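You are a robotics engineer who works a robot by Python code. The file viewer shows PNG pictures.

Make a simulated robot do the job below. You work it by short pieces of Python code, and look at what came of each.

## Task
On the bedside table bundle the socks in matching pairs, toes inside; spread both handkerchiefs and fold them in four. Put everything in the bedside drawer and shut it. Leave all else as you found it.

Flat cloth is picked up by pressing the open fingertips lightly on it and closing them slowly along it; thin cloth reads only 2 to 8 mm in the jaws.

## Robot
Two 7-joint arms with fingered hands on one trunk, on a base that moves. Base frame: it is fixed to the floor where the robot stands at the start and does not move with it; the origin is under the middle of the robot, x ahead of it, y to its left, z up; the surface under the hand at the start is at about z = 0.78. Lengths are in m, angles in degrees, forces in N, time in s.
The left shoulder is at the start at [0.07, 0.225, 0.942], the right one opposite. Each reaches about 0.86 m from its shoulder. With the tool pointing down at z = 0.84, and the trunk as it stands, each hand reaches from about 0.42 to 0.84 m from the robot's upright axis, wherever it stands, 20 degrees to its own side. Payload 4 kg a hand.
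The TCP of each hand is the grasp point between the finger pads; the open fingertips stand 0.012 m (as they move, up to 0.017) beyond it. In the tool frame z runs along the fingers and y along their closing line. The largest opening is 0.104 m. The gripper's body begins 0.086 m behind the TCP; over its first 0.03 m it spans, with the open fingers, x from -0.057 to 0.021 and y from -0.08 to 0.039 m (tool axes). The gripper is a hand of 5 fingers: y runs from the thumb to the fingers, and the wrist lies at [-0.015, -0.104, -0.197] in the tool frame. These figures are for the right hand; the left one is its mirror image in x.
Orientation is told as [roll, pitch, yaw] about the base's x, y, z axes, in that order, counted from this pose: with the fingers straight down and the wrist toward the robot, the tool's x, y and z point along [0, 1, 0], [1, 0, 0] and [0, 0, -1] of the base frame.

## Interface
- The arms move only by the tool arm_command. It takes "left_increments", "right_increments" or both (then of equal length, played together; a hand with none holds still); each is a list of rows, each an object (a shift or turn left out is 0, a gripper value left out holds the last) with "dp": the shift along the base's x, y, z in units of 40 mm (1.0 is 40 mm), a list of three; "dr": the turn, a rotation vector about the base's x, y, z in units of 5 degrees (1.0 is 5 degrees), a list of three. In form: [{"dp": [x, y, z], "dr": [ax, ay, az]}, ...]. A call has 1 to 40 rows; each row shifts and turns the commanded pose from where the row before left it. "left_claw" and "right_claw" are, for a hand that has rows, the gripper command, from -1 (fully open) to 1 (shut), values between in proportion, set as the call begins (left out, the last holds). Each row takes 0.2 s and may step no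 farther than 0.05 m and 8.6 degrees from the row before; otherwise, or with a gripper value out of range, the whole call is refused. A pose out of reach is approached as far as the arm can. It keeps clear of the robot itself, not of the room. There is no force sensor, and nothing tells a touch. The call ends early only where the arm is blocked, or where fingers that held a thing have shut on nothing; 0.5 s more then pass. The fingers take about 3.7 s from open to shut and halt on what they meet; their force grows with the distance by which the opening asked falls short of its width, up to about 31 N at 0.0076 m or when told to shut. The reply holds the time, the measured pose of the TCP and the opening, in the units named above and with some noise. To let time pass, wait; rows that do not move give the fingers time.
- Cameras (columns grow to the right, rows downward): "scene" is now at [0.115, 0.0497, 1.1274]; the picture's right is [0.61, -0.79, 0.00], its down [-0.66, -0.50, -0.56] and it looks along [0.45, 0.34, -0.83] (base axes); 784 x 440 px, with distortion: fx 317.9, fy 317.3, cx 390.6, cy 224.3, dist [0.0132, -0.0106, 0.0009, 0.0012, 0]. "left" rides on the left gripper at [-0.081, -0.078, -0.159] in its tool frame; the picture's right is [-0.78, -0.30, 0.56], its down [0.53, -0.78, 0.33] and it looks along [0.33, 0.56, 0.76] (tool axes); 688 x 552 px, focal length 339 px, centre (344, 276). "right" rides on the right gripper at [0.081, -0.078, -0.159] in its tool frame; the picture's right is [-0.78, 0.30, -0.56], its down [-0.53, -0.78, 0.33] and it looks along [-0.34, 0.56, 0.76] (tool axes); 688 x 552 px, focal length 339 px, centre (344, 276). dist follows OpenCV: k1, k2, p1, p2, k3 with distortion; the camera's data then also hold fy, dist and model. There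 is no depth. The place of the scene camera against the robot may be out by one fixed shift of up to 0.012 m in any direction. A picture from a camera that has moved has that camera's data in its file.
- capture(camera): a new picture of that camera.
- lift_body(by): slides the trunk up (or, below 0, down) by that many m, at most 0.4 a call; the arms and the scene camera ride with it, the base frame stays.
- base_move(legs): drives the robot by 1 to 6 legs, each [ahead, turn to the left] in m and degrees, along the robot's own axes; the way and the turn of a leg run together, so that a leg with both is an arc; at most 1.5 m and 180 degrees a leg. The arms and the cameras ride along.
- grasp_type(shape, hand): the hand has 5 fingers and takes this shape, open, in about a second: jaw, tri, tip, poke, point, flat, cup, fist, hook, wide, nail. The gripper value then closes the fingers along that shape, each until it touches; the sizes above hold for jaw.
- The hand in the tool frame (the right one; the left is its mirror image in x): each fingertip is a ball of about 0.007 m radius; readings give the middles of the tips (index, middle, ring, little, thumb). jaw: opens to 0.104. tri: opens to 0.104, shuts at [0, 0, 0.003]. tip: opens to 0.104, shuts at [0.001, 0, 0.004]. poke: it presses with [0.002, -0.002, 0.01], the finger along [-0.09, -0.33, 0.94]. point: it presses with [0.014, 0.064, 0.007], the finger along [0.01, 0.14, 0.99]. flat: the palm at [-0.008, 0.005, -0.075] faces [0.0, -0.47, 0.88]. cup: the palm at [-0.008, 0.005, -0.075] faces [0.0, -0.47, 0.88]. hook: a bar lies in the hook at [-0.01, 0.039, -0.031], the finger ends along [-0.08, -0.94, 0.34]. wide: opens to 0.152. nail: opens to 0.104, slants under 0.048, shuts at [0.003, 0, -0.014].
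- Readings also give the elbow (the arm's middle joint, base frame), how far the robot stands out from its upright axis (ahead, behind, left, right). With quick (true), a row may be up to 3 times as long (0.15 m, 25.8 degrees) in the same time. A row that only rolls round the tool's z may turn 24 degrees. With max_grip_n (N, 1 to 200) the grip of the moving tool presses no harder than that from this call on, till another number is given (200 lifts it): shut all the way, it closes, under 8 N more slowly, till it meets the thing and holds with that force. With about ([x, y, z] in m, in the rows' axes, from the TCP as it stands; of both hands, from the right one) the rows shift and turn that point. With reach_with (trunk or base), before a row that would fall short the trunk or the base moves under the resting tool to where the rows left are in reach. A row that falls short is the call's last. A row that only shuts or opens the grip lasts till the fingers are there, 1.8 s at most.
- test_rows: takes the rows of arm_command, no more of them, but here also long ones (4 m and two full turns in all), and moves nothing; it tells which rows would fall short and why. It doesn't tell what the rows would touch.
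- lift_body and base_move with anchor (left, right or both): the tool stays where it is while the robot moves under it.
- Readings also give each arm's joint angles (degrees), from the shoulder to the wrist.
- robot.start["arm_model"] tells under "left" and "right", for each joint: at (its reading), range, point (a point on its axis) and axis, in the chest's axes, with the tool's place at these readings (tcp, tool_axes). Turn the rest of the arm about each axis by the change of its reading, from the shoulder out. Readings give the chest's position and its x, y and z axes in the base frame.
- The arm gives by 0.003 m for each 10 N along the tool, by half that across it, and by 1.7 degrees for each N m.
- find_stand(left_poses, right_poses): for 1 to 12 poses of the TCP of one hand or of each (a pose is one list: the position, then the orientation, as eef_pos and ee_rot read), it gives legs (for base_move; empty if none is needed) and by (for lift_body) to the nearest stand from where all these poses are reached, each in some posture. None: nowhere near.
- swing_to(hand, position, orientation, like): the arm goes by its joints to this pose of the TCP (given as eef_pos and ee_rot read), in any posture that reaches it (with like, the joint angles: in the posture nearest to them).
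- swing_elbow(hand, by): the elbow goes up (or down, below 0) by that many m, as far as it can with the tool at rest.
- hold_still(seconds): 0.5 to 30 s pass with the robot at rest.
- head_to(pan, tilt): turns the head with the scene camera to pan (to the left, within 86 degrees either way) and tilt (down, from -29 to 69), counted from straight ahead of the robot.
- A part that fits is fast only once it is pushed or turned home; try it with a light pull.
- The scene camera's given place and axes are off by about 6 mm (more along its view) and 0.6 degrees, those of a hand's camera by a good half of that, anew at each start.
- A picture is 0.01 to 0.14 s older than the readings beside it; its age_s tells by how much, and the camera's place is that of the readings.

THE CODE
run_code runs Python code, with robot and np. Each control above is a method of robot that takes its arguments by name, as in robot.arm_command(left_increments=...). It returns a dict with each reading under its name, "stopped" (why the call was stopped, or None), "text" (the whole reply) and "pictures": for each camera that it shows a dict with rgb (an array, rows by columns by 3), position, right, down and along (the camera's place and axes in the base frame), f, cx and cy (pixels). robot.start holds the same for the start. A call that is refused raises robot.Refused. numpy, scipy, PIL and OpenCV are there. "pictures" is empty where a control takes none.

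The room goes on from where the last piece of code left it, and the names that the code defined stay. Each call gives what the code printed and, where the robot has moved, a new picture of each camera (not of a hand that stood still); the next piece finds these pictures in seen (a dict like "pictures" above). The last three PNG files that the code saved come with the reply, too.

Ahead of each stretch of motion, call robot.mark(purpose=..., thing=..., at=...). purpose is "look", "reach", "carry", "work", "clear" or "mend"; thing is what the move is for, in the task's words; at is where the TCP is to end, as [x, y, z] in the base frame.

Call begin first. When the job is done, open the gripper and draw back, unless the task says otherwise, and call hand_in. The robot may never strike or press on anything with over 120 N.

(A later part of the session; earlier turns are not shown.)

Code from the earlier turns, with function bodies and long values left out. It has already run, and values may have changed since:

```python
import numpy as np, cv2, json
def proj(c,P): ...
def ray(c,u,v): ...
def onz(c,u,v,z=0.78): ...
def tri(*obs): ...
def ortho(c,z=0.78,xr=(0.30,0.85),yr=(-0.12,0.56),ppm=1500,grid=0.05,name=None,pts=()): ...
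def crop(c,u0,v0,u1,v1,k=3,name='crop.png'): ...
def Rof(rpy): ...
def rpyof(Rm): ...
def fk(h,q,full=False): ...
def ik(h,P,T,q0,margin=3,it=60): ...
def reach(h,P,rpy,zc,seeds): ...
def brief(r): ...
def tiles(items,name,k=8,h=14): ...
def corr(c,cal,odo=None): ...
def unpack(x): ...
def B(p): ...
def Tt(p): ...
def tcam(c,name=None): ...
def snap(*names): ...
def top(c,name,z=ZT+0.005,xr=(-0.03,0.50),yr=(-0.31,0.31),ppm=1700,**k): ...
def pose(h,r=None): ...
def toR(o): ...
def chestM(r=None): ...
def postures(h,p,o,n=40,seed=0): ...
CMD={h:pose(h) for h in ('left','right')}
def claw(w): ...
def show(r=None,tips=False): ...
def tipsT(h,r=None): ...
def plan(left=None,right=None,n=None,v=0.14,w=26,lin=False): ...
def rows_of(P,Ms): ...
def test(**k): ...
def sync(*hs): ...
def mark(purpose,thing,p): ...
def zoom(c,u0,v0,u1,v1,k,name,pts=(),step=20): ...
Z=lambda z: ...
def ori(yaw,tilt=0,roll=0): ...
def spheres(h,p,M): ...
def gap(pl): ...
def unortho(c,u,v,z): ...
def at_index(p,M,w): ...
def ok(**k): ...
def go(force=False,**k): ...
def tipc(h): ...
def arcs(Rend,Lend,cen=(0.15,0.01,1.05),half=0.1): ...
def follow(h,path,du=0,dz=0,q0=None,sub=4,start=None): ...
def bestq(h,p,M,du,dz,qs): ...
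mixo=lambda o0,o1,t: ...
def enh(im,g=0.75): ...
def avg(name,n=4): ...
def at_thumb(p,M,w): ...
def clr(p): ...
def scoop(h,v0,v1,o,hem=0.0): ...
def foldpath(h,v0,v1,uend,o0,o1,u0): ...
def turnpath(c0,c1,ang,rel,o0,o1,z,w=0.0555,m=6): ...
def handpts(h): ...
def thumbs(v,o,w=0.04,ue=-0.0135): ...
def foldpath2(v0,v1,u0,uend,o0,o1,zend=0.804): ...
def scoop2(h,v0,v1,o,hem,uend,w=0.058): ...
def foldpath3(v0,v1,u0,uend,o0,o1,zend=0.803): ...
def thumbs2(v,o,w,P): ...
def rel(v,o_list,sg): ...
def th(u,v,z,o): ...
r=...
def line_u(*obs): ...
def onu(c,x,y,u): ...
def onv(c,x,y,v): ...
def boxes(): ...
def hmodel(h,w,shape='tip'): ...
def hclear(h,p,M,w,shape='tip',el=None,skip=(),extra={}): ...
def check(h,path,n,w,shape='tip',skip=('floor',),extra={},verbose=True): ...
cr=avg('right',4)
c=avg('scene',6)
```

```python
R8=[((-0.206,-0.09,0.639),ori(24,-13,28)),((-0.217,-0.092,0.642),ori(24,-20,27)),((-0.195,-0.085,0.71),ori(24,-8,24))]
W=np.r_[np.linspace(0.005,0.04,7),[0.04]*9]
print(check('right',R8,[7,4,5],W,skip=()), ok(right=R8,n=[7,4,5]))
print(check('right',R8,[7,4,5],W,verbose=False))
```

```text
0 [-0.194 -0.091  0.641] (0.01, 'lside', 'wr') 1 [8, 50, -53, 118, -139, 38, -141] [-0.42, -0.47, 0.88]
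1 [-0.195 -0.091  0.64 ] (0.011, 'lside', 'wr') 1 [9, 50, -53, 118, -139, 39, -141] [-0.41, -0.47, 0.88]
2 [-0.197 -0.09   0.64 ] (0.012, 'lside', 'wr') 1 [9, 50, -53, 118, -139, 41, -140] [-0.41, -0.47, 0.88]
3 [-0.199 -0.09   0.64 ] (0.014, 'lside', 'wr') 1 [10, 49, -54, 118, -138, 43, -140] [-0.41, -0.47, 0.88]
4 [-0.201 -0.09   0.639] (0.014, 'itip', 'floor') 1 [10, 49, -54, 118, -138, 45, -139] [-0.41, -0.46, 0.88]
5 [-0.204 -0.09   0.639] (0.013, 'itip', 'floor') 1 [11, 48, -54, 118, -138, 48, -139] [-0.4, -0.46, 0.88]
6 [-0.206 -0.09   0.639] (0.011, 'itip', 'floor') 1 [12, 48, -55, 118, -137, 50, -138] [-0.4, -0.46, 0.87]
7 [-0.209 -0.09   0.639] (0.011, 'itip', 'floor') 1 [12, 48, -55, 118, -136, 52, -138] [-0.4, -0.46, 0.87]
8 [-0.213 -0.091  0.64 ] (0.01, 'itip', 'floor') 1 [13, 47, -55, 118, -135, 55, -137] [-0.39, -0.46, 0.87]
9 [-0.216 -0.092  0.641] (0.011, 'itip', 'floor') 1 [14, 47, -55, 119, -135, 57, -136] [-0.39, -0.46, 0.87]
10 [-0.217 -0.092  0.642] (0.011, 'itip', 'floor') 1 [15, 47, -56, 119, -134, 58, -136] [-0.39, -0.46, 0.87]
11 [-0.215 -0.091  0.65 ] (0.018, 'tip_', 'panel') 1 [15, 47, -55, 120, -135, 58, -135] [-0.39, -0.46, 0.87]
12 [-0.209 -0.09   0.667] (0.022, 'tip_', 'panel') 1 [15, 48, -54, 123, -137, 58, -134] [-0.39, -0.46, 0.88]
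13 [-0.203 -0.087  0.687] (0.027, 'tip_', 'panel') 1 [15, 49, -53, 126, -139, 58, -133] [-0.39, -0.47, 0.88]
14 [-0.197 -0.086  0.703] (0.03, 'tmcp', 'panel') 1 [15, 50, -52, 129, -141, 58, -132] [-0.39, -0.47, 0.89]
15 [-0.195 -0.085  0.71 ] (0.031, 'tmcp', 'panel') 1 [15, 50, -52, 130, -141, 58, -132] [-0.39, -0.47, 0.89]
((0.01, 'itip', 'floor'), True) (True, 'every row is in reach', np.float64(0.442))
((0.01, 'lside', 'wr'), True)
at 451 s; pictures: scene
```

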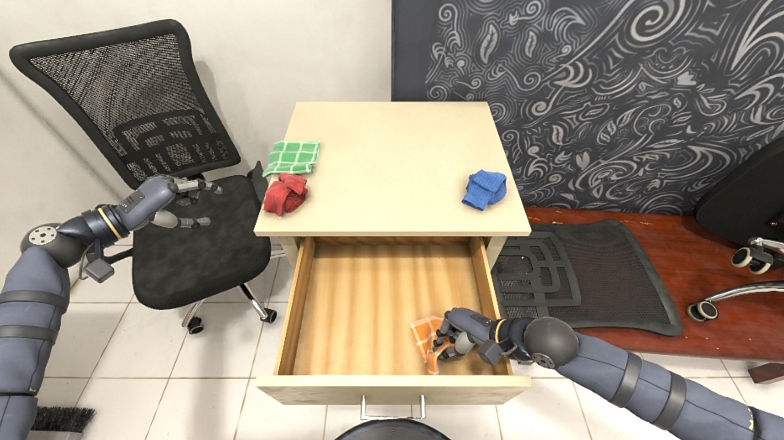

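```python
mark('clear','orange handkerchief',R8[-1][0])
go(right=R8[:2],n=[7,4],rw=0.04,grip=200,tips=True)
cr=avg('right',4); cr['rgb']=enh(cr['rgb']); zoom(cr,180,220,480,480,4,'z2.png',step=20); c=avg('scene',6); zoom(c,390,280,500,380,10,'z.png',step=10)
```

```text
t=453.4 stopped=None chest z=1.1005
 left: p=[0.0303, 0.3595, 0.8199] rpy=[-6.2, -43.9, -38.1] err_mm=[0.3, -0.5, -0.1] 0.3deg w=0.0536 q=[4, 43, 10, 85, 116, -55, -70] el=[-0.41, 0.45, 0.86]
    tips [[0.0001, 0.0341, 0.0048], [0.0079, -0.0042, -0.0468], [0.0257, -0.0071, -0.0543], [0.0364, -0.0094, -0.0623], [0.0013, -0.0353, 0.0033]] low z [0.8331, 0.8429, 0.8449, 0.8482, 0.786]
 right: p=[-0.217, -0.0918, 0.6421] rpy=[27.1, 19.9, 23.9] err_mm=[-0.0, 0.2, 0.1] 0.2deg w=0.0413 q=[15, 47, -56, 119, -134, 58, -136] el=[-0.39, -0.46, 0.87]
    tips [[-0.0003, 0.0275, 0.0036], [-0.0084, -0.0037, -0.0474], [-0.0251, -0.0072, -0.0551], [-0.0368, -0.0098, -0.0622], [0.001, -0.0278, 0.0026]] low z [0.6226, 0.6724, 0.6729, 0.6747, 0.6428]
at 453 s; pictures: scene, right, z2.png, z.png
```

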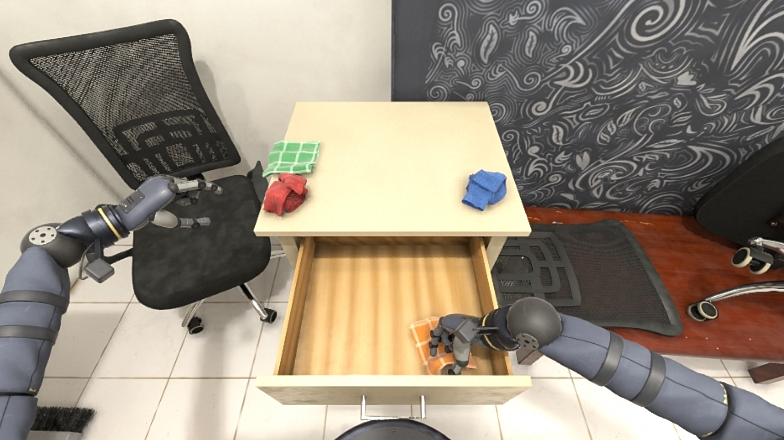

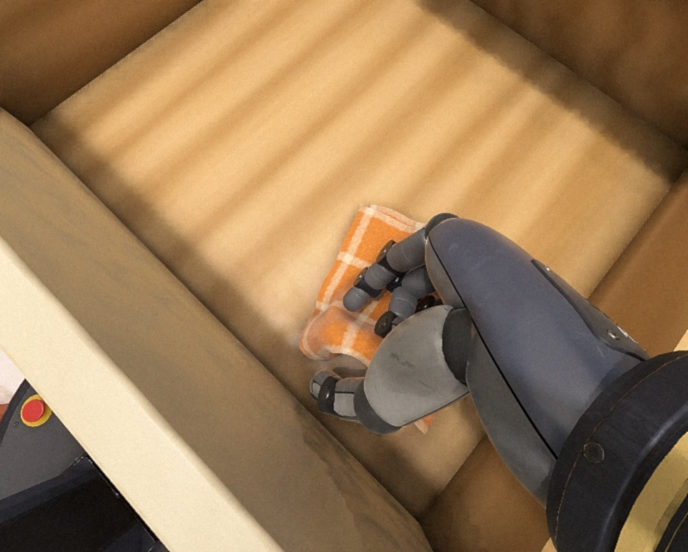

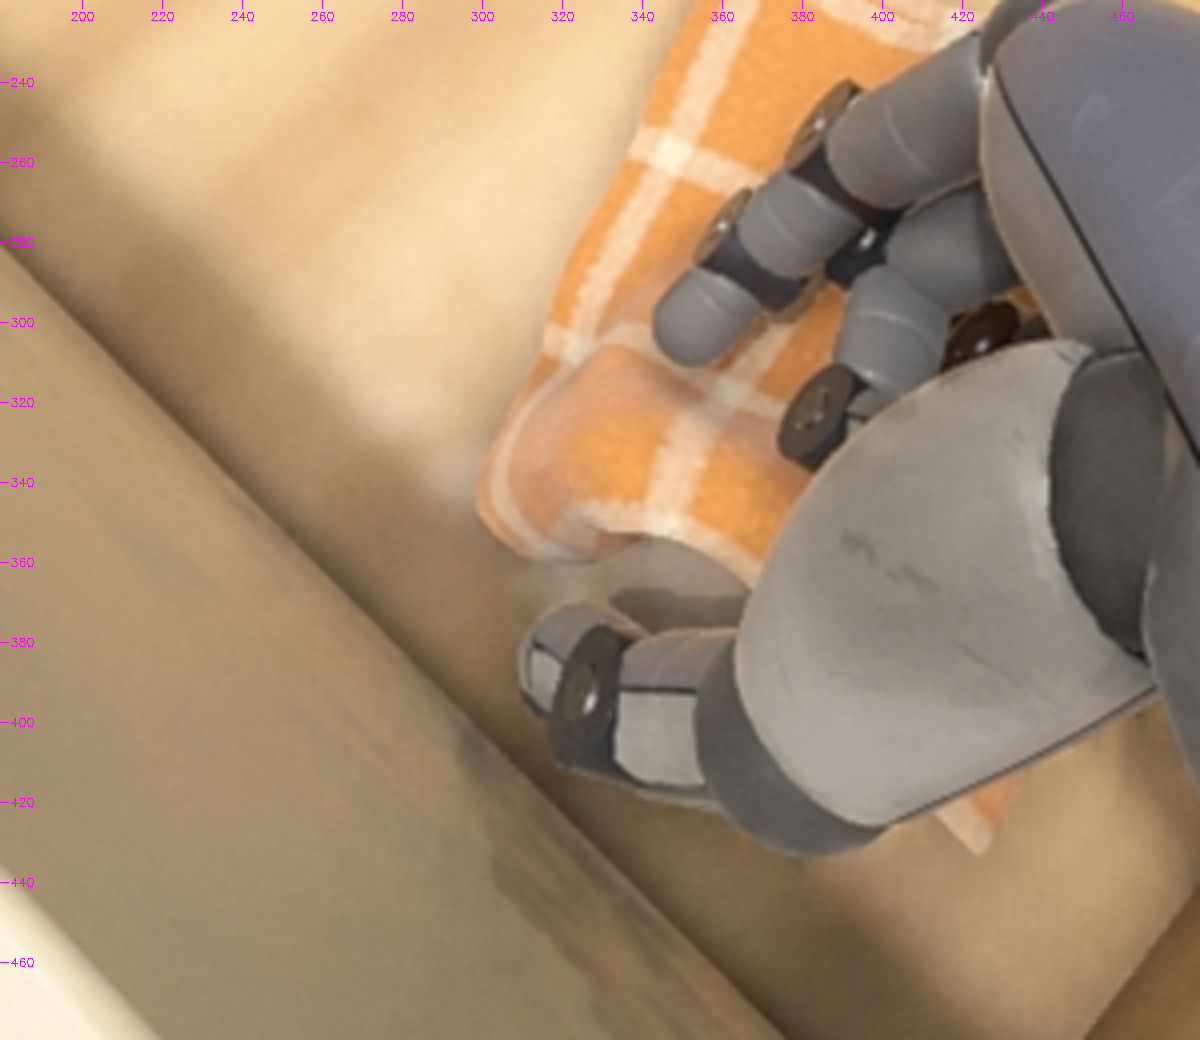

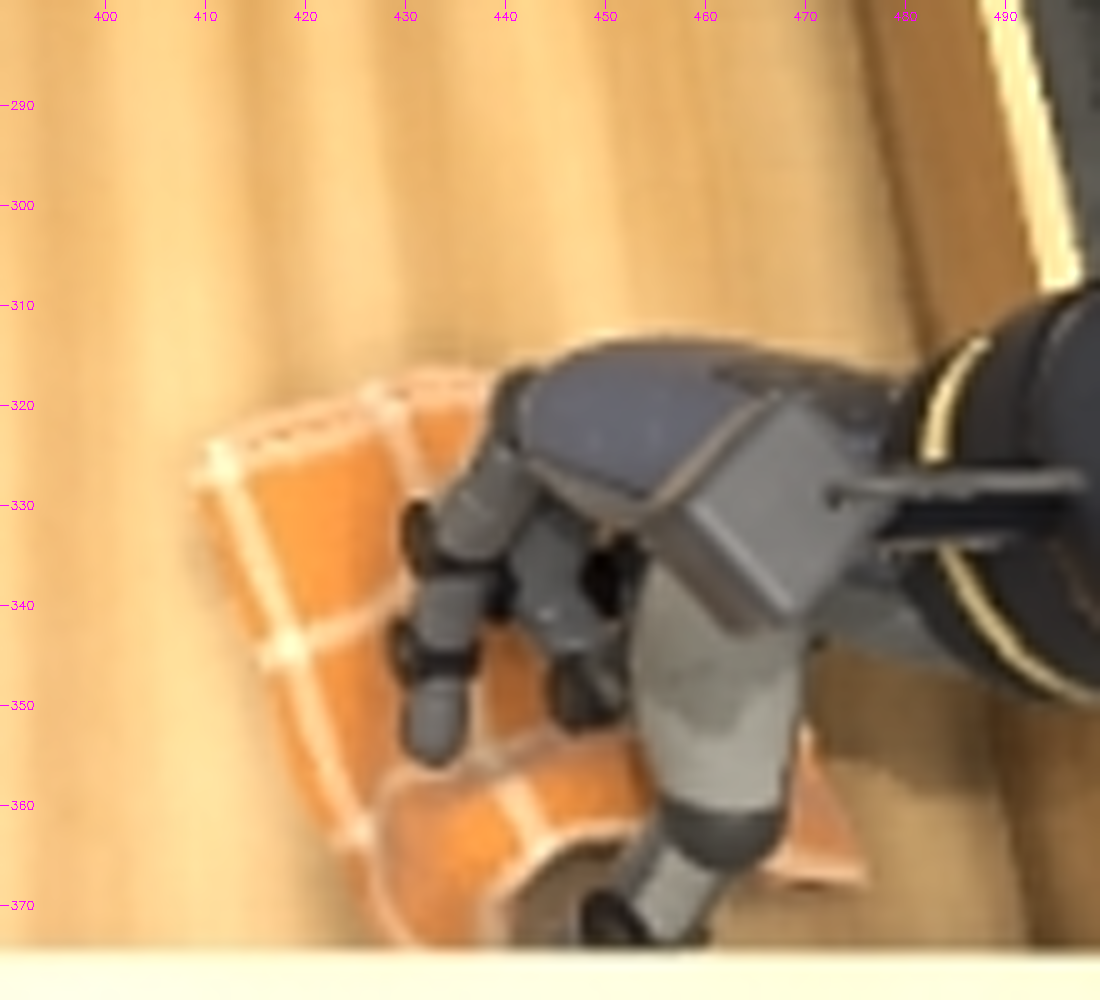

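```python
R9=[((-0.203,-0.095,0.668),ori(24,-12,25)),((-0.165,-0.115,0.69),ori(24,-2,21))]
print(check('right',R9,[3,4],0.04,verbose=False))
go(right=R9,n=[3,4])
cr=avg('right',4); cr['rgb']=enh(cr['rgb']); zoom(cr,180,260,480,520,4,'z2.png',step=20); c=avg('scene',6); zoom(c,390,280,500,380,10,'z.png',step=10)
top(cr,'t.png',z=0.618,xr=(-0.27,-0.07),yr=(-0.2,0.0),ppm=4000,grid=0.02)
```

```text
((0.018, 'tip_', 'panel'), True)
t=455.3 stopped=None chest z=1.1005
 left: p=[0.0304, 0.3594, 0.8199] rpy=[-6.2, -43.9, -38.1] err_mm=[0.4, -0.6, -0.1] 0.3deg w=0.0536 q=[4, 43, 10, 85, 116, -55, -70] el=[-0.41, 0.45, 0.86]
 right: p=[-0.1651, -0.1153, 0.6897] rpy=[20.9, 2.2, 24.3] err_mm=[-0.1, -0.3, -0.3] 0.4deg w=0.0413 q=[14, 54, -51, 125, -143, 48, -138] el=[-0.4, -0.48, 0.9]
at 455 s; pictures: scene, right, z2.png, z.png, t.png
```

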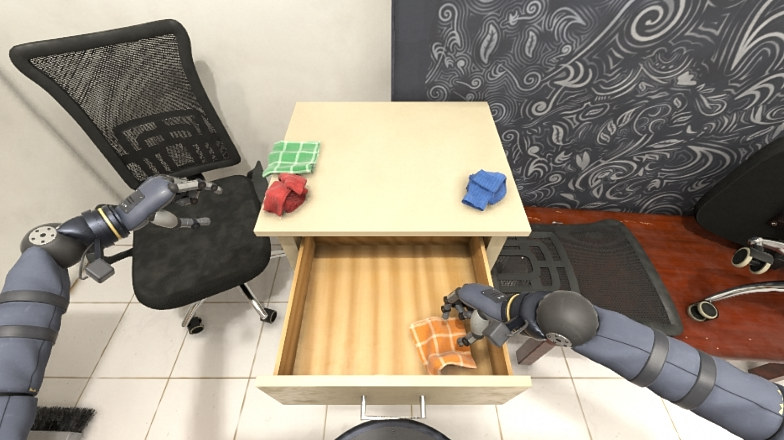

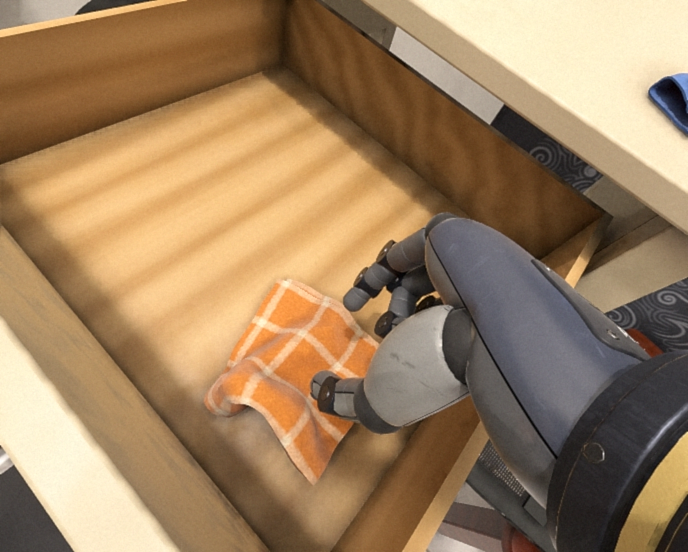

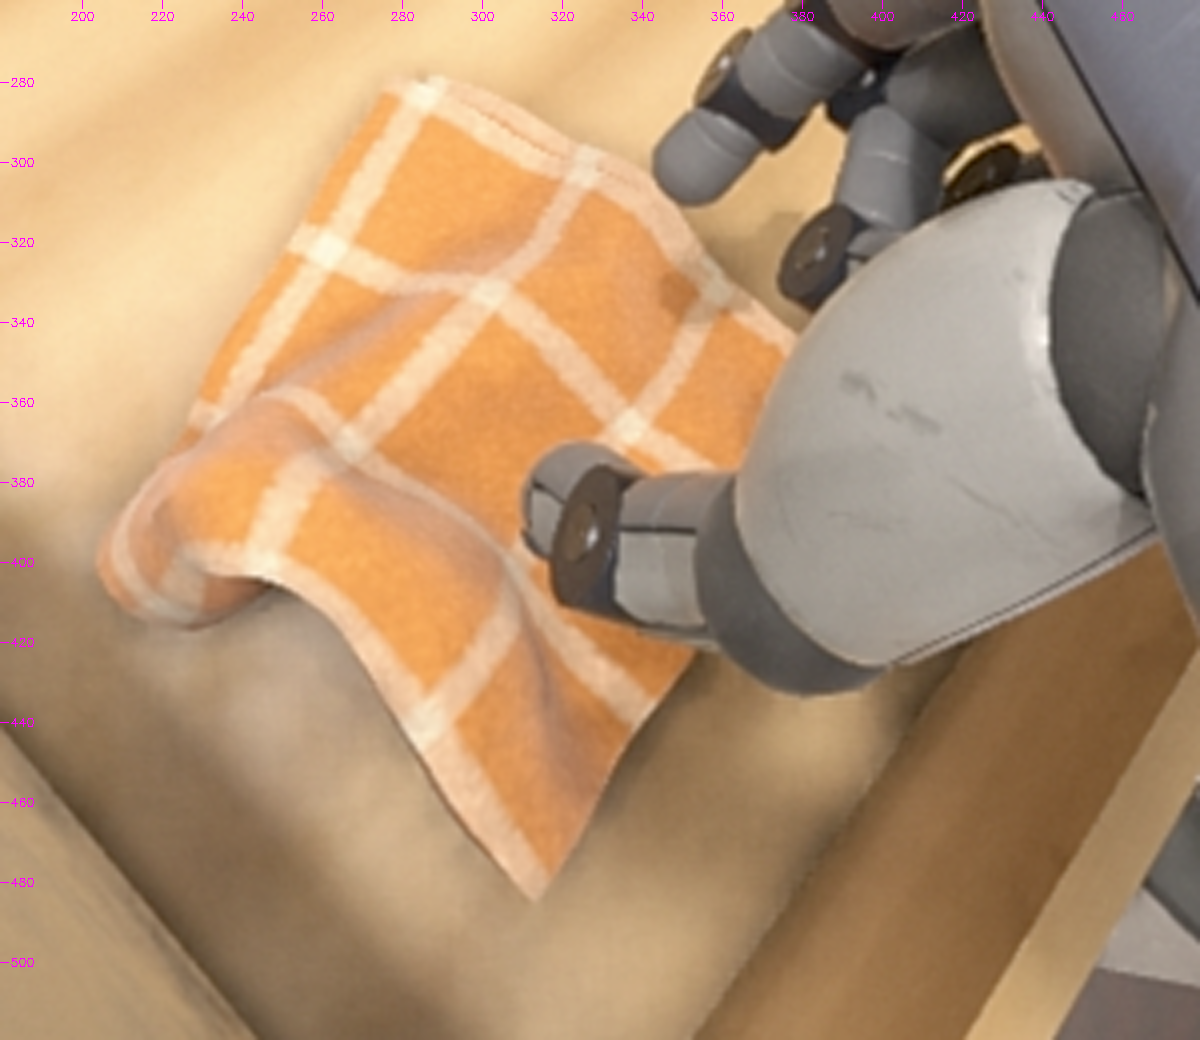

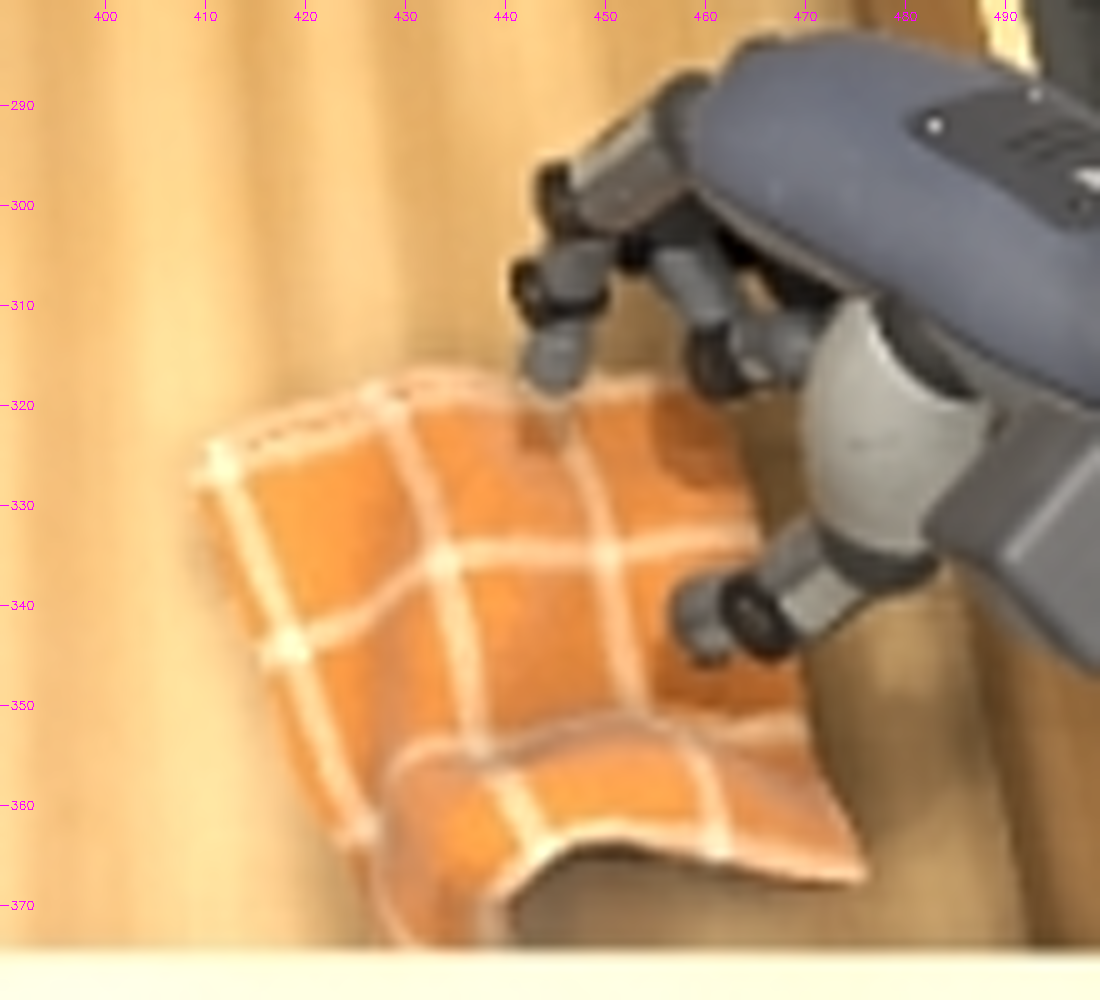

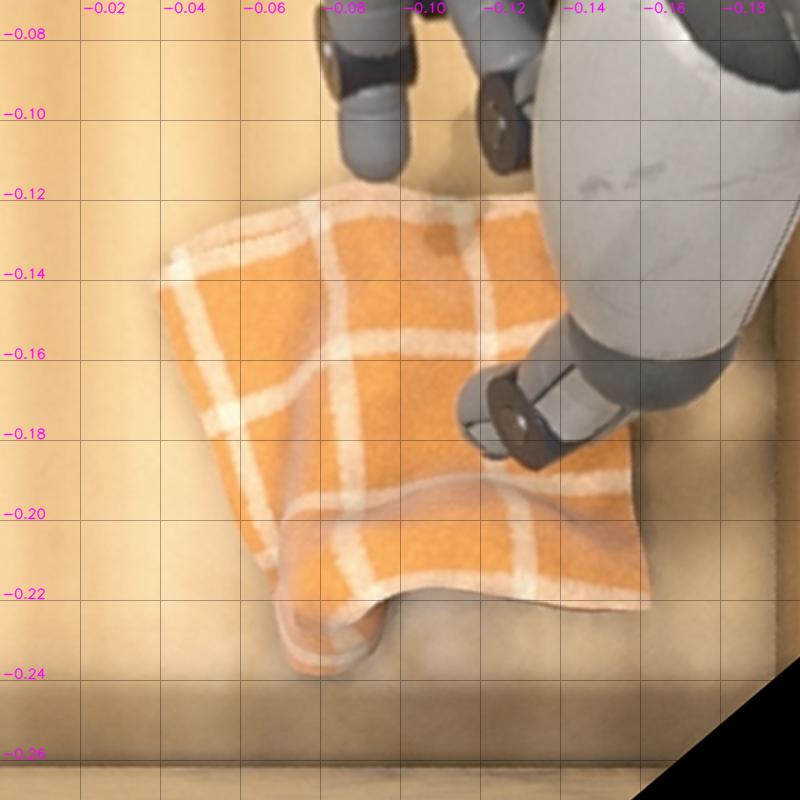

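```python
for nm,a,b in (('far-left x',(411.5,326),(285,283)),('mid-left x',(418,344.5),(261,322)),('near-left x',(425.5,362.5),(236,361)),('x2 mid',(434,335),(302,333)),('x2 near',(437.5,355.5),(267,371)),('x2 fold',(443.5,364),(245,398)),('x3 fold',(461,364.5),(286,440)),('x3 mid',(450,335),(336,366)),('right corner',(476,367.5),(313,484)),('x2 far',(428,319),(325,301))):
    p,e=tri((c,*a),(cr,*b)); print(nm,p.round(3),e)
zoom(cr,190,340,290,430,10,'z2.png',step=10)
```

```text
far-left x [-0.135 -0.042  0.612] [0.0001, 0.0001]
mid-left x [-0.172 -0.054  0.608] [0.0009, 0.0009]
near-left x [-0.207 -0.067  0.61 ] [0.0024, 0.0024]
x2 mid [-0.161 -0.087  0.63 ] [0.0001, 0.0001]
x2 near [-0.199 -0.09   0.626] [0.002, 0.002]
x2 fold [-0.221 -0.097  0.65 ] [0.0012, 0.0012]
x3 fold [-0.219 -0.132  0.639] [0.0016, 0.0016]
x3 mid [-0.159 -0.121  0.624] [0.0002, 0.0002]
right corner [-0.224 -0.161  0.632] [0.0015, 0.0015]
x2 far [-0.124 -0.078  0.619] [0.0009, 0.0009]
at 455 s; pictures: z2.png
```

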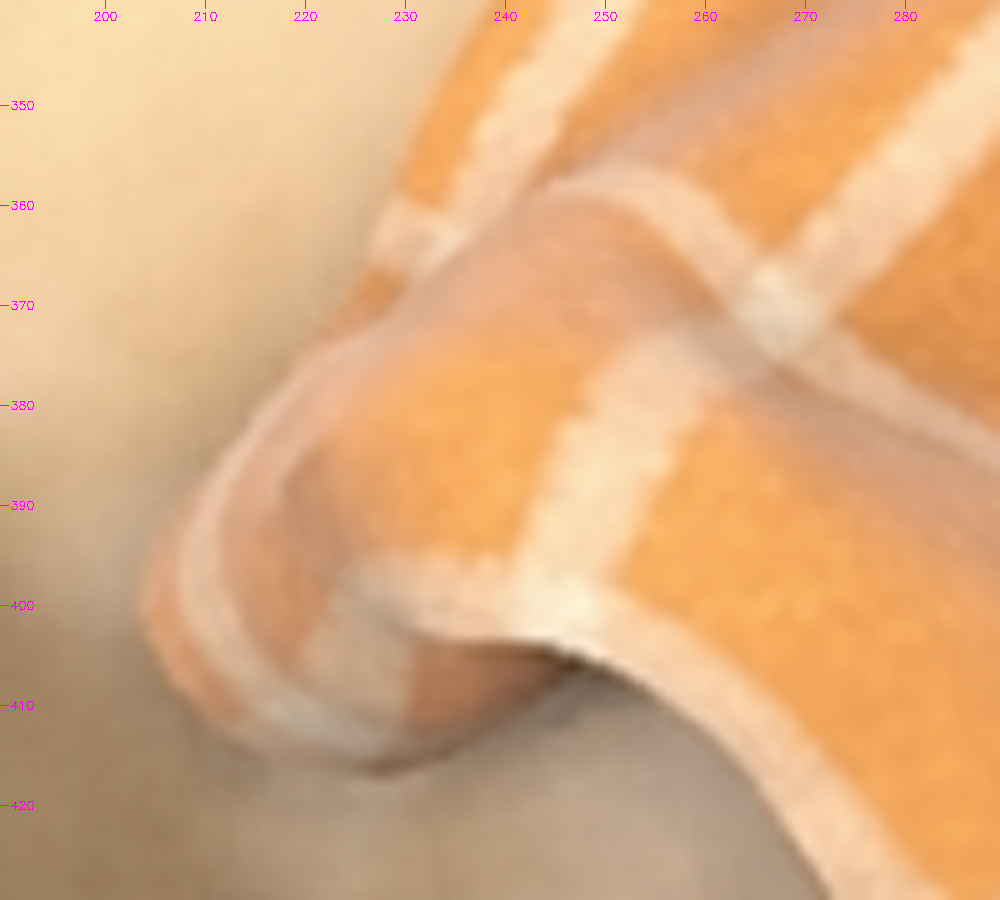

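```python
w=0.041
for o in ((36,0,8),(42,0,5),(45,0,10),(40,-4,10),(48,-4,2),(34,-3,12),(30,0,12)):
    M=ori(*o)
    S=[(at_thumb(p,M,w),M) for p in ((-0.212,-0.10,0.668),(-0.212,-0.104,0.652),(-0.211,-0.122,0.637),(-0.210,-0.132,0.620),(-0.11,-0.132,0.620))]
    print(o,check('right',S,[4,2,3,3,6],w,verbose=False),ok(right=S,n=[4,2,3,3,6])[:2],[hclear('right',p,M,w,skip=('floor',)) for p,_ in S[3:]])
```

```text
(36, 0, 8) ((0.005, 'p3', 'panel'), True) (True, 'every row is in reach') [(0.005, 'p3', 'panel'), (0.021, 'palm', 'wr')]
(42, 0, 5) ((0.007, 'p3', 'panel'), True) (True, 'every row is in reach') [(0.007, 'p3', 'panel'), (0.024, 'then', 'wr')]
(45, 0, 10) ((0.016, 'cam', 'panel'), True) (True, 'every row is in reach') [(0.017, 'cam', 'panel'), (0.018, 'then', 'wr')]
(40, -4, 10) ((0.02, 'cam', 'panel'), True) (True, 'every row is in reach') [(0.02, 'cam', 'panel'), (0.023, 'then', 'wr')]
(48, -4, 2) ((0.01, 'cam', 'panel'), True) (True, 'every row is in reach') [(0.014, 'cam', 'panel'), (0.031, 'then', 'wr')]
(34, -3, 12) ((0.015, 'palm', 'wr'), True) (True, 'every row is in reach') [(0.015, 'palm', 'wr'), (0.015, 'palm', 'wr')]
(30, 0, 12) ((0.004, 'p3', 'panel'), True) (True, 'every row is in reach') [(0.004, 'p3', 'panel'), (0.011, 'palm', 'wr')]
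at 455 s; pictures: scene
```

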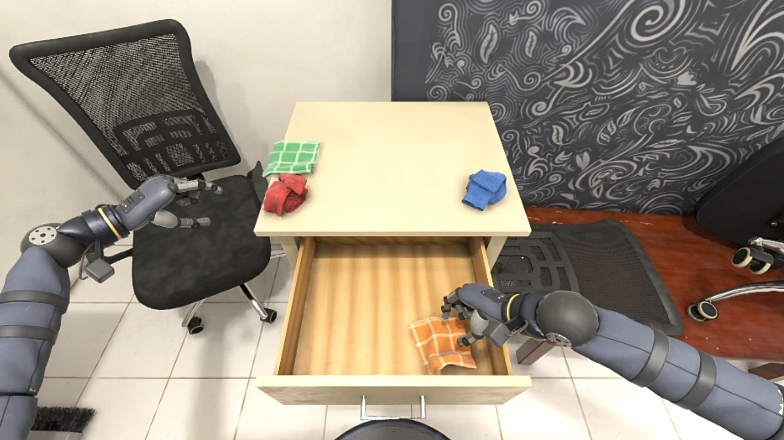

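```python
o=(42,-1,10); M=ori(*o)
S=[(at_thumb(p,M,w),M) for p in ((-0.211,-0.098,0.668),(-0.212,-0.102,0.650),(-0.212,-0.116,0.633),(-0.212,-0.124,0.6205),(-0.210,-0.134,0.6195))]
print(check('right',S,[4,2,3,3,3],w,verbose=False))
mark('work','orange handkerchief',S[-1][0])
go(right=S,n=[4,2,3,3,3],tips=True)
cr=avg('right',4); cr['rgb']=enh(cr['rgb']); zoom(cr,180,220,480,480,4,'z2.png',step=20); c=avg('scene',6); zoom(c,390,280,500,380,10,'z.png',step=10)
top(cr,'t.png',z=0.616,xr=(-0.27,-0.07),yr=(-0.2,0.0),ppm=4000,grid=0.02)
```

```text
((0.014, 'p3', 'panel'), True)
t=458.5 stopped=None chest z=1.1006
 left: p=[0.0303, 0.3595, 0.8199] rpy=[-6.2, -43.9, -38.1] err_mm=[0.3, -0.5, -0.1] 0.3deg w=0.0536 q=[4, 43, 10, 85, 116, -55, -70] el=[-0.41, 0.45, 0.86]
    tips [[0.0001, 0.0341, 0.0048], [0.0079, -0.0042, -0.0468], [0.0257, -0.0071, -0.0543], [0.0364, -0.0094, -0.0623], [0.0013, -0.0353, 0.0033]] low z [0.8331, 0.8429, 0.8449, 0.8482, 0.786]
 right: p=[-0.1884, -0.1156, 0.6217] rpy=[10.1, 0.9, 41.9] err_mm=[0.1, -0.3, -0.3] 0.2deg w=0.0416 q=[15, 51, -61, 118, -147, 42, -157] el=[-0.39, -0.47, 0.89]
    tips [[-0.0003, 0.0275, 0.0036], [-0.0084, -0.0037, -0.0474], [-0.0251, -0.0072, -0.0551], [-0.0368, -0.0098, -0.0622], [0.001, -0.0278, 0.0026]] low z [0.6107, 0.6599, 0.6647, 0.6696, 0.6128]
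at 459 s; pictures: scene, right, z2.png, z.png, t.png
```

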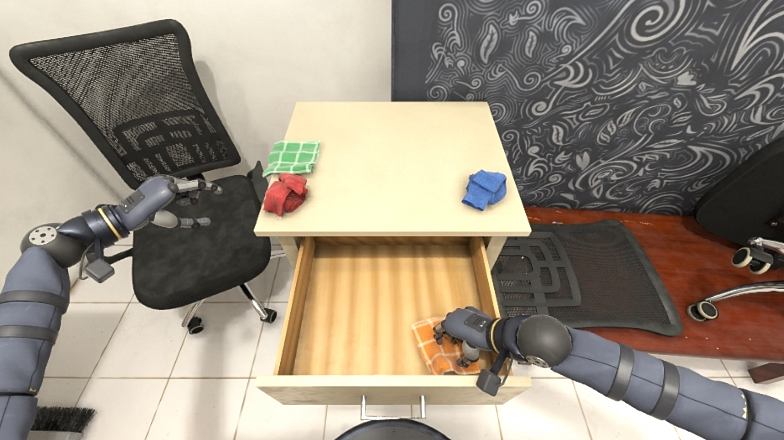

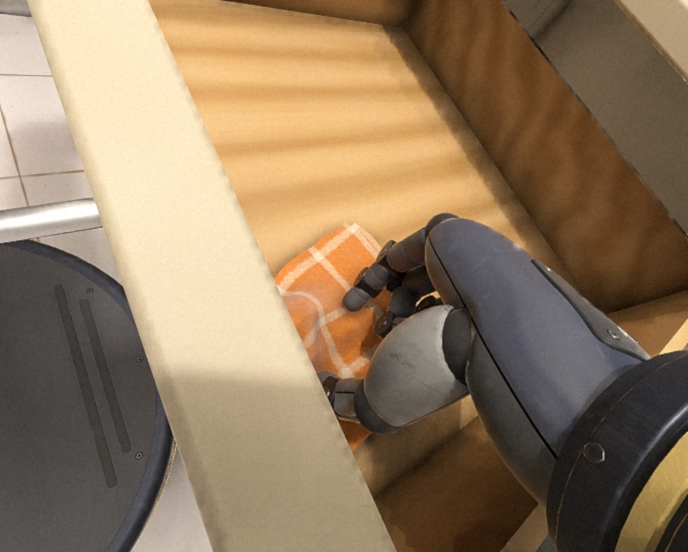

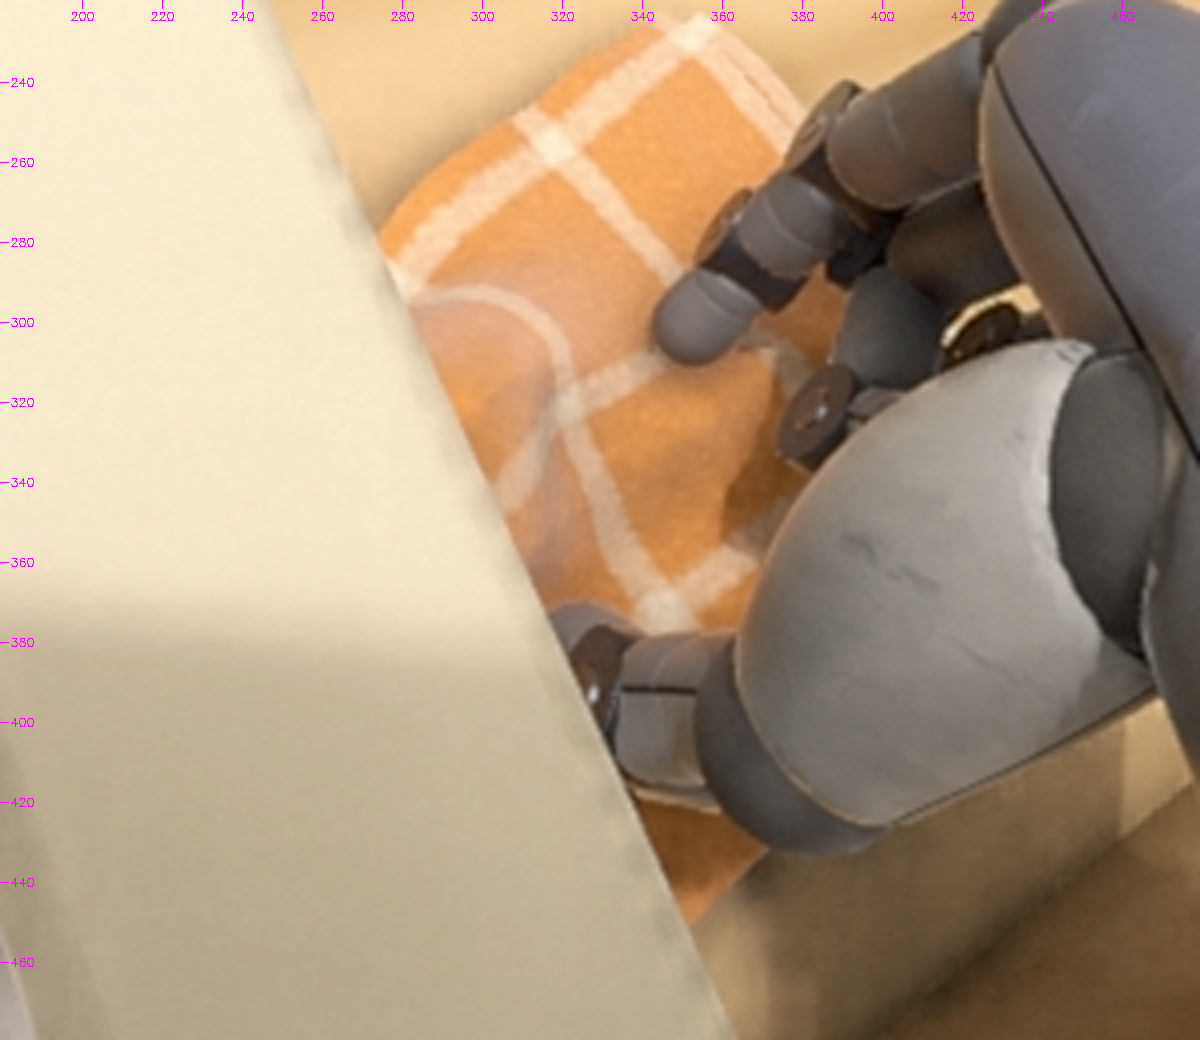

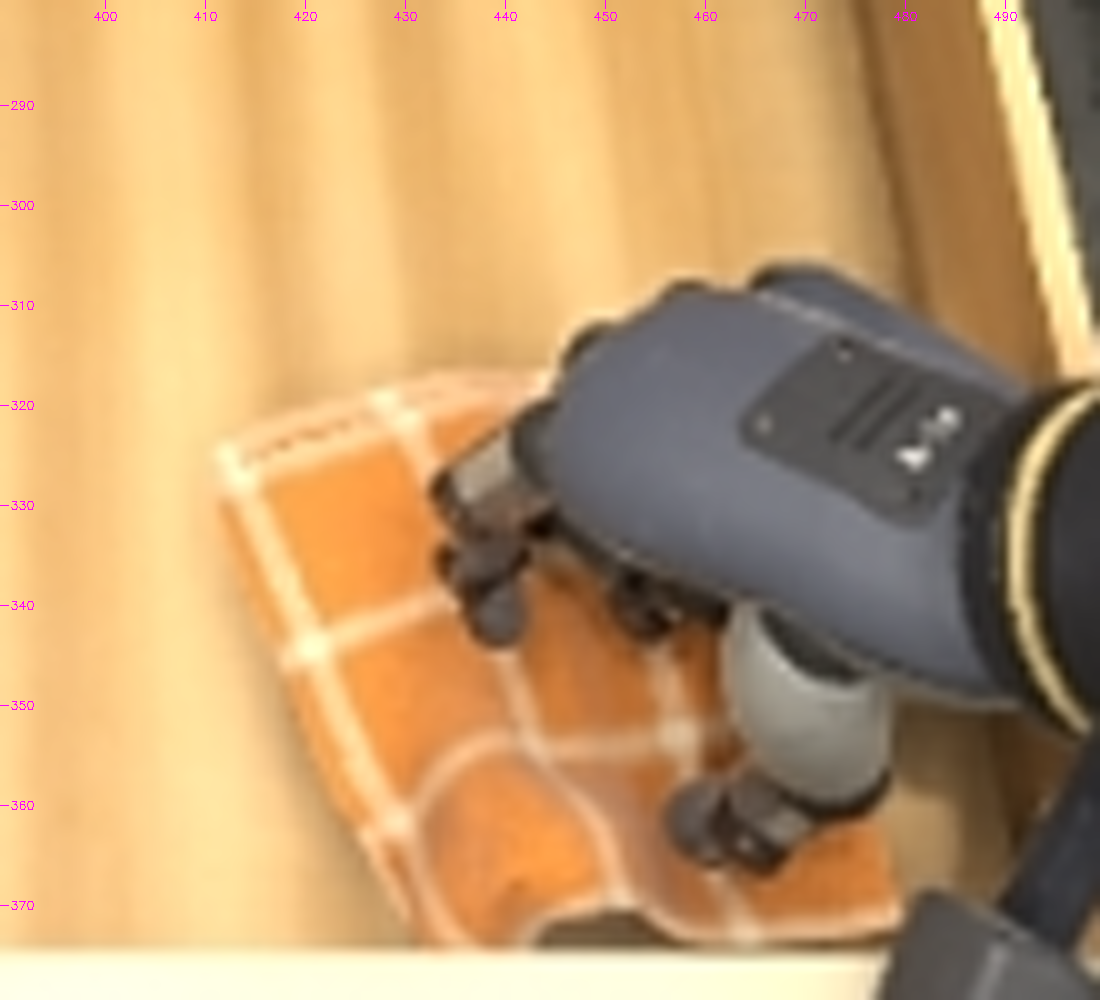

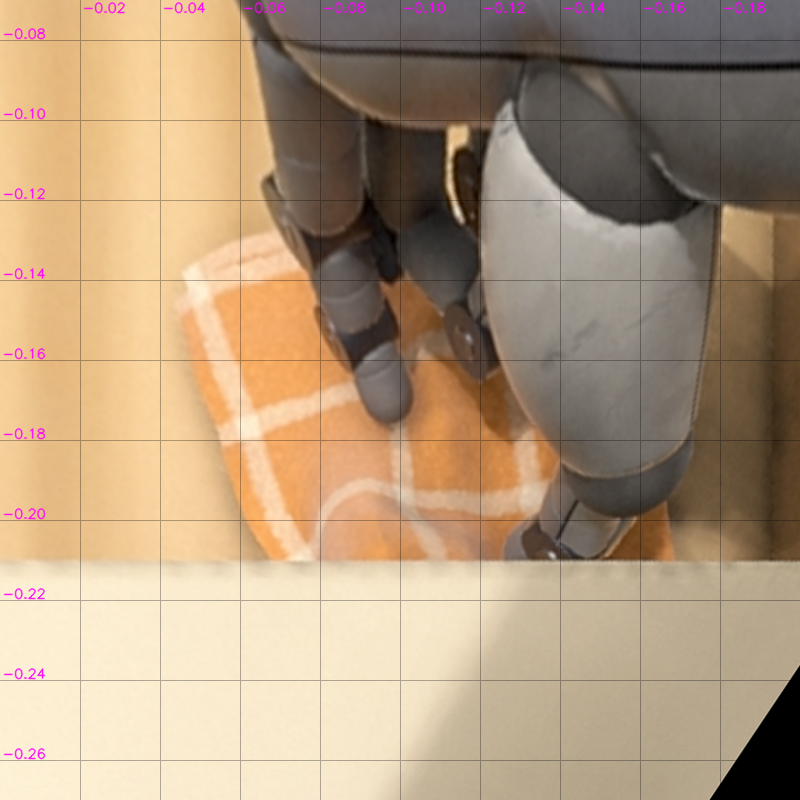

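```python
p,M=CMD['right']
go(right=[(p+[0.002,-0.003,-0.005],ori(42,0.5,10))],n=[3],tips=True)
```

```text
t=459.6 stopped=None chest z=1.1006
 left: p=[0.0303, 0.3596, 0.8199] rpy=[-6.2, -43.9, -38.1] err_mm=[0.3, -0.4, -0.1] 0.3deg w=0.0536 q=[4, 43, 10, 85, 116, -55, -70] el=[-0.41, 0.45, 0.86]
    tips [[0.0001, 0.0341, 0.0048], [0.0079, -0.0042, -0.0468], [0.0257, -0.0071, -0.0543], [0.0364, -0.0094, -0.0623], [0.0013, -0.0353, 0.0033]] low z [0.8331, 0.8429, 0.8449, 0.8482, 0.786]
 right: p=[-0.1866, -0.1183, 0.6178] rpy=[10.0, -0.4, 41.9] err_mm=[-0.2, -0.1, 0.8] 0.2deg w=0.0413 q=[14, 52, -61, 117, -148, 39, -157] el=[-0.4, -0.48, 0.89]
    tips [[-0.0003, 0.0275, 0.0036], [-0.0084, -0.0037, -0.0474], [-0.0251, -0.0072, -0.0551], [-0.0368, -0.0098, -0.0622], [0.0011, -0.0284, 0.0026]] low z [0.6074, 0.656, 0.6607, 0.6656, 0.6082]
at 460 s; pictures: scene, right
```

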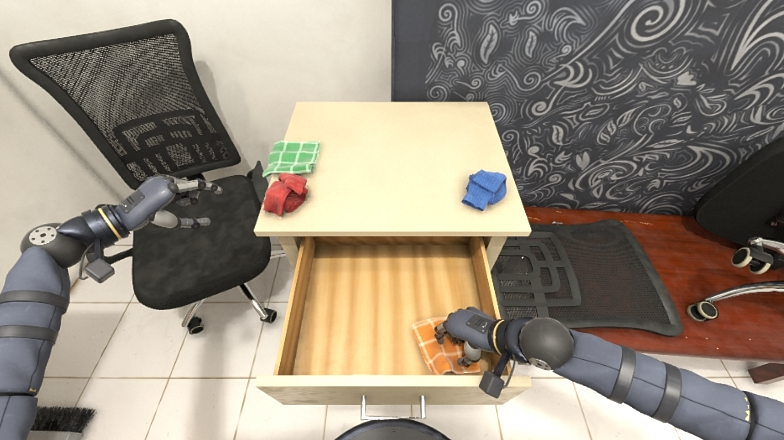

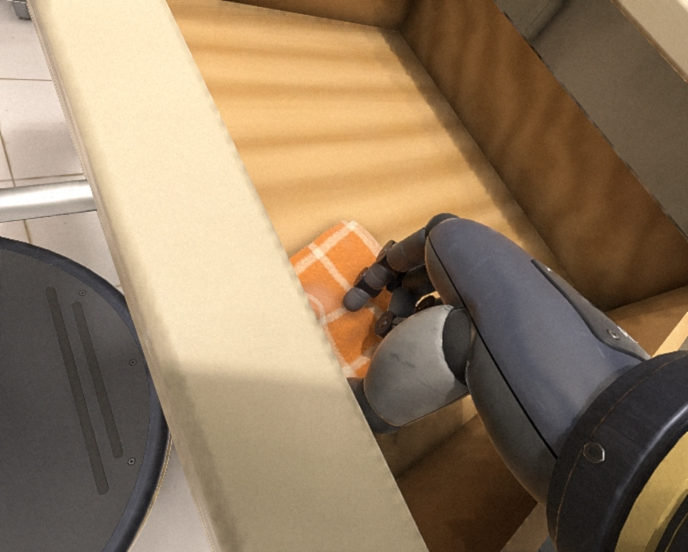

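```python
ZF=0.606
D=[((-0.16,-0.128,0.616),ori(41,0.5,9)),((-0.06,-0.128,0.616),ori(33,0.5,10))]
print(check('right',D,[3,8],0.041,verbose=True),ok(right=D,n=[3,8]))
```

```text
0 [-0.181 -0.121  0.617] (0.009, 'cam', 'panel') 1 [15, 52, -61, 116, -147, 39, -158] [-0.39, -0.48, 0.89]
1 [-0.171 -0.126  0.616] (0.006, 'then', 'wr') 1 [16, 52, -61, 115, -146, 39, -159] [-0.39, -0.48, 0.89]
2 [-0.16  -0.128  0.616] (0.005, 'then', 'wr') 1 [17, 51, -61, 114, -145, 39, -159] [-0.39, -0.47, 0.89]
3 [-0.148 -0.128  0.616] (0.005, 'palm', 'wr') 1 [19, 50, -61, 112, -143, 39, -160] [-0.38, -0.47, 0.89]
4 [-0.133 -0.128  0.616] (0.005, 'palm', 'wr') 1 [20, 49, -61, 110, -142, 39, -160] [-0.37, -0.47, 0.89]
5 [-0.117 -0.128  0.616] (0.004, 'palm', 'wr') 1 [22, 48, -61, 108, -140, 39, -160] [-0.36, -0.46, 0.89]
6 [-0.1   -0.128  0.616] (0.003, 'palm', 'wr') 1 [23, 47, -60, 105, -139, 40, -161] [-0.36, -0.46, 0.88]
7 [-0.085 -0.128  0.616] (0.003, 'palm', 'wr') 1 [25, 45, -60, 103, -138, 40, -161] [-0.35, -0.45, 0.88]
8 [-0.072 -0.128  0.616] (0.003, 'palm', 'wr') 1 [26, 44, -60, 101, -137, 40, -161] [-0.34, -0.44, 0.88]
9 [-0.063 -0.128  0.616] (0.002, 'palm', 'wr') 1 [27, 43, -60, 100, -137, 40, -161] [-0.34, -0.44, 0.88]
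10 [-0.06  -0.128  0.616] (0.002, 'palm', 'wr') 1 [27, 43, -60, 99, -136, 40, -161] [-0.34, -0.44, 0.88]
((0.002, 'palm', 'wr'), True) (True, 'every row is in reach', np.float64(0.456))
at 460 s; pictures: scene
```

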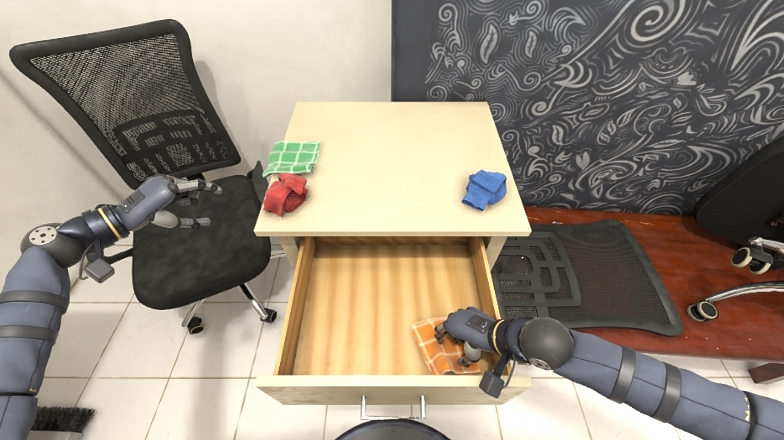

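```python
D=[((-0.16,-0.127,0.616),ori(42,0.5,6)),((-0.068,-0.126,0.616),ori(35,0.5,6))]
r=check('right',D,[3,8],0.041,verbose=False); print(r,ok(right=D,n=[3,8])); assert r[0][0]>0.005
mark('carry','orange handkerchief',D[-1][0])
go(right=D,n=[3,8],tips=True)
cr=avg('right',4); cr['rgb']=enh(cr['rgb']); zoom(cr,180,200,480,460,4,'z2.png',step=20); c=avg('scene',6); zoom(c,390,240,500,340,10,'z.png',step=10)
```

```text
((0.004, 'cam', 'panel'), True) (True, 'every row is in reach', np.float64(0.449))
Traceback (most recent call last):
  File "code227", line 2, in <module>
    r=check('right',D,[3,8],0.041,verbose=False); print(r,ok(right=D,n=[3,8])); assert r[0][0]>0.005
                                                                                       ^^^^^^^^^^^^^
AssertionError
at 460 s; pictures: scene
```

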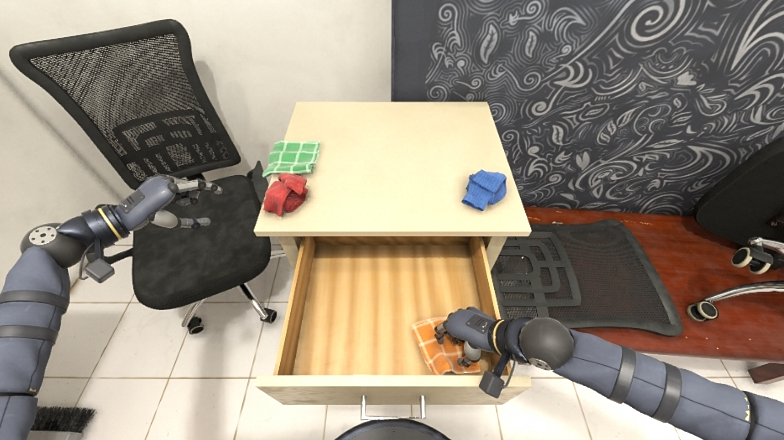

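```python
D=[((-0.13,-0.122,0.616),ori(38,0.5,10.5)),((-0.068,-0.127,0.616),ori(35,0.5,6))]
r=check('right',D,[5,6],0.041,verbose=False); print(r,ok(right=D,n=[5,6])); assert r[0][0]>0.005
mark('carry','orange handkerchief',D[-1][0])
go(right=D,n=[5,6],tips=True)
cr=avg('right',4); cr['rgb']=enh(cr['rgb']); zoom(cr,180,200,480,460,4,'z2.png',step=20); c=avg('scene',6); zoom(c,390,240,500,340,10,'z.png',step=10)
```

```text
((0.007, 'palm', 'wr'), True) (True, 'every row is in reach', np.float64(0.45))
t=462.1 stopped=None chest z=1.1006
 left: p=[0.0301, 0.3596, 0.82] rpy=[-6.2, -44.0, -38.1] err_mm=[0.1, -0.4, 0.0] 0.3deg w=0.0536 q=[4, 43, 10, 85, 116, -55, -70] el=[-0.41, 0.45, 0.86]
    tips [[0.0001, 0.0341, 0.0048], [0.0079, -0.0042, -0.0468], [0.0257, -0.0071, -0.0543], [0.0364, -0.0094, -0.0623], [0.0013, -0.0353, 0.0033]] low z [0.8332, 0.8429, 0.8449, 0.8482, 0.786]
 right: p=[-0.068, -0.1271, 0.618] rpy=[6.2, -0.2, 35.0] err_mm=[-0.0, -0.1, 2.0] 0.4deg w=0.0403 q=[27, 43, -60, 102, -142, 43, -160] el=[-0.34, -0.44, 0.88]
    tips [[-0.0003, 0.0275, 0.0036], [-0.0088, -0.0029, -0.0467], [-0.0251, -0.0072, -0.0551], [-0.0368, -0.0098, -0.0622], [0.0004, -0.0285, 0.0034]] low z [0.6075, 0.6565, 0.663, 0.6688, 0.6076]
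at 462 s; pictures: scene, right, z2.png, z.png
```

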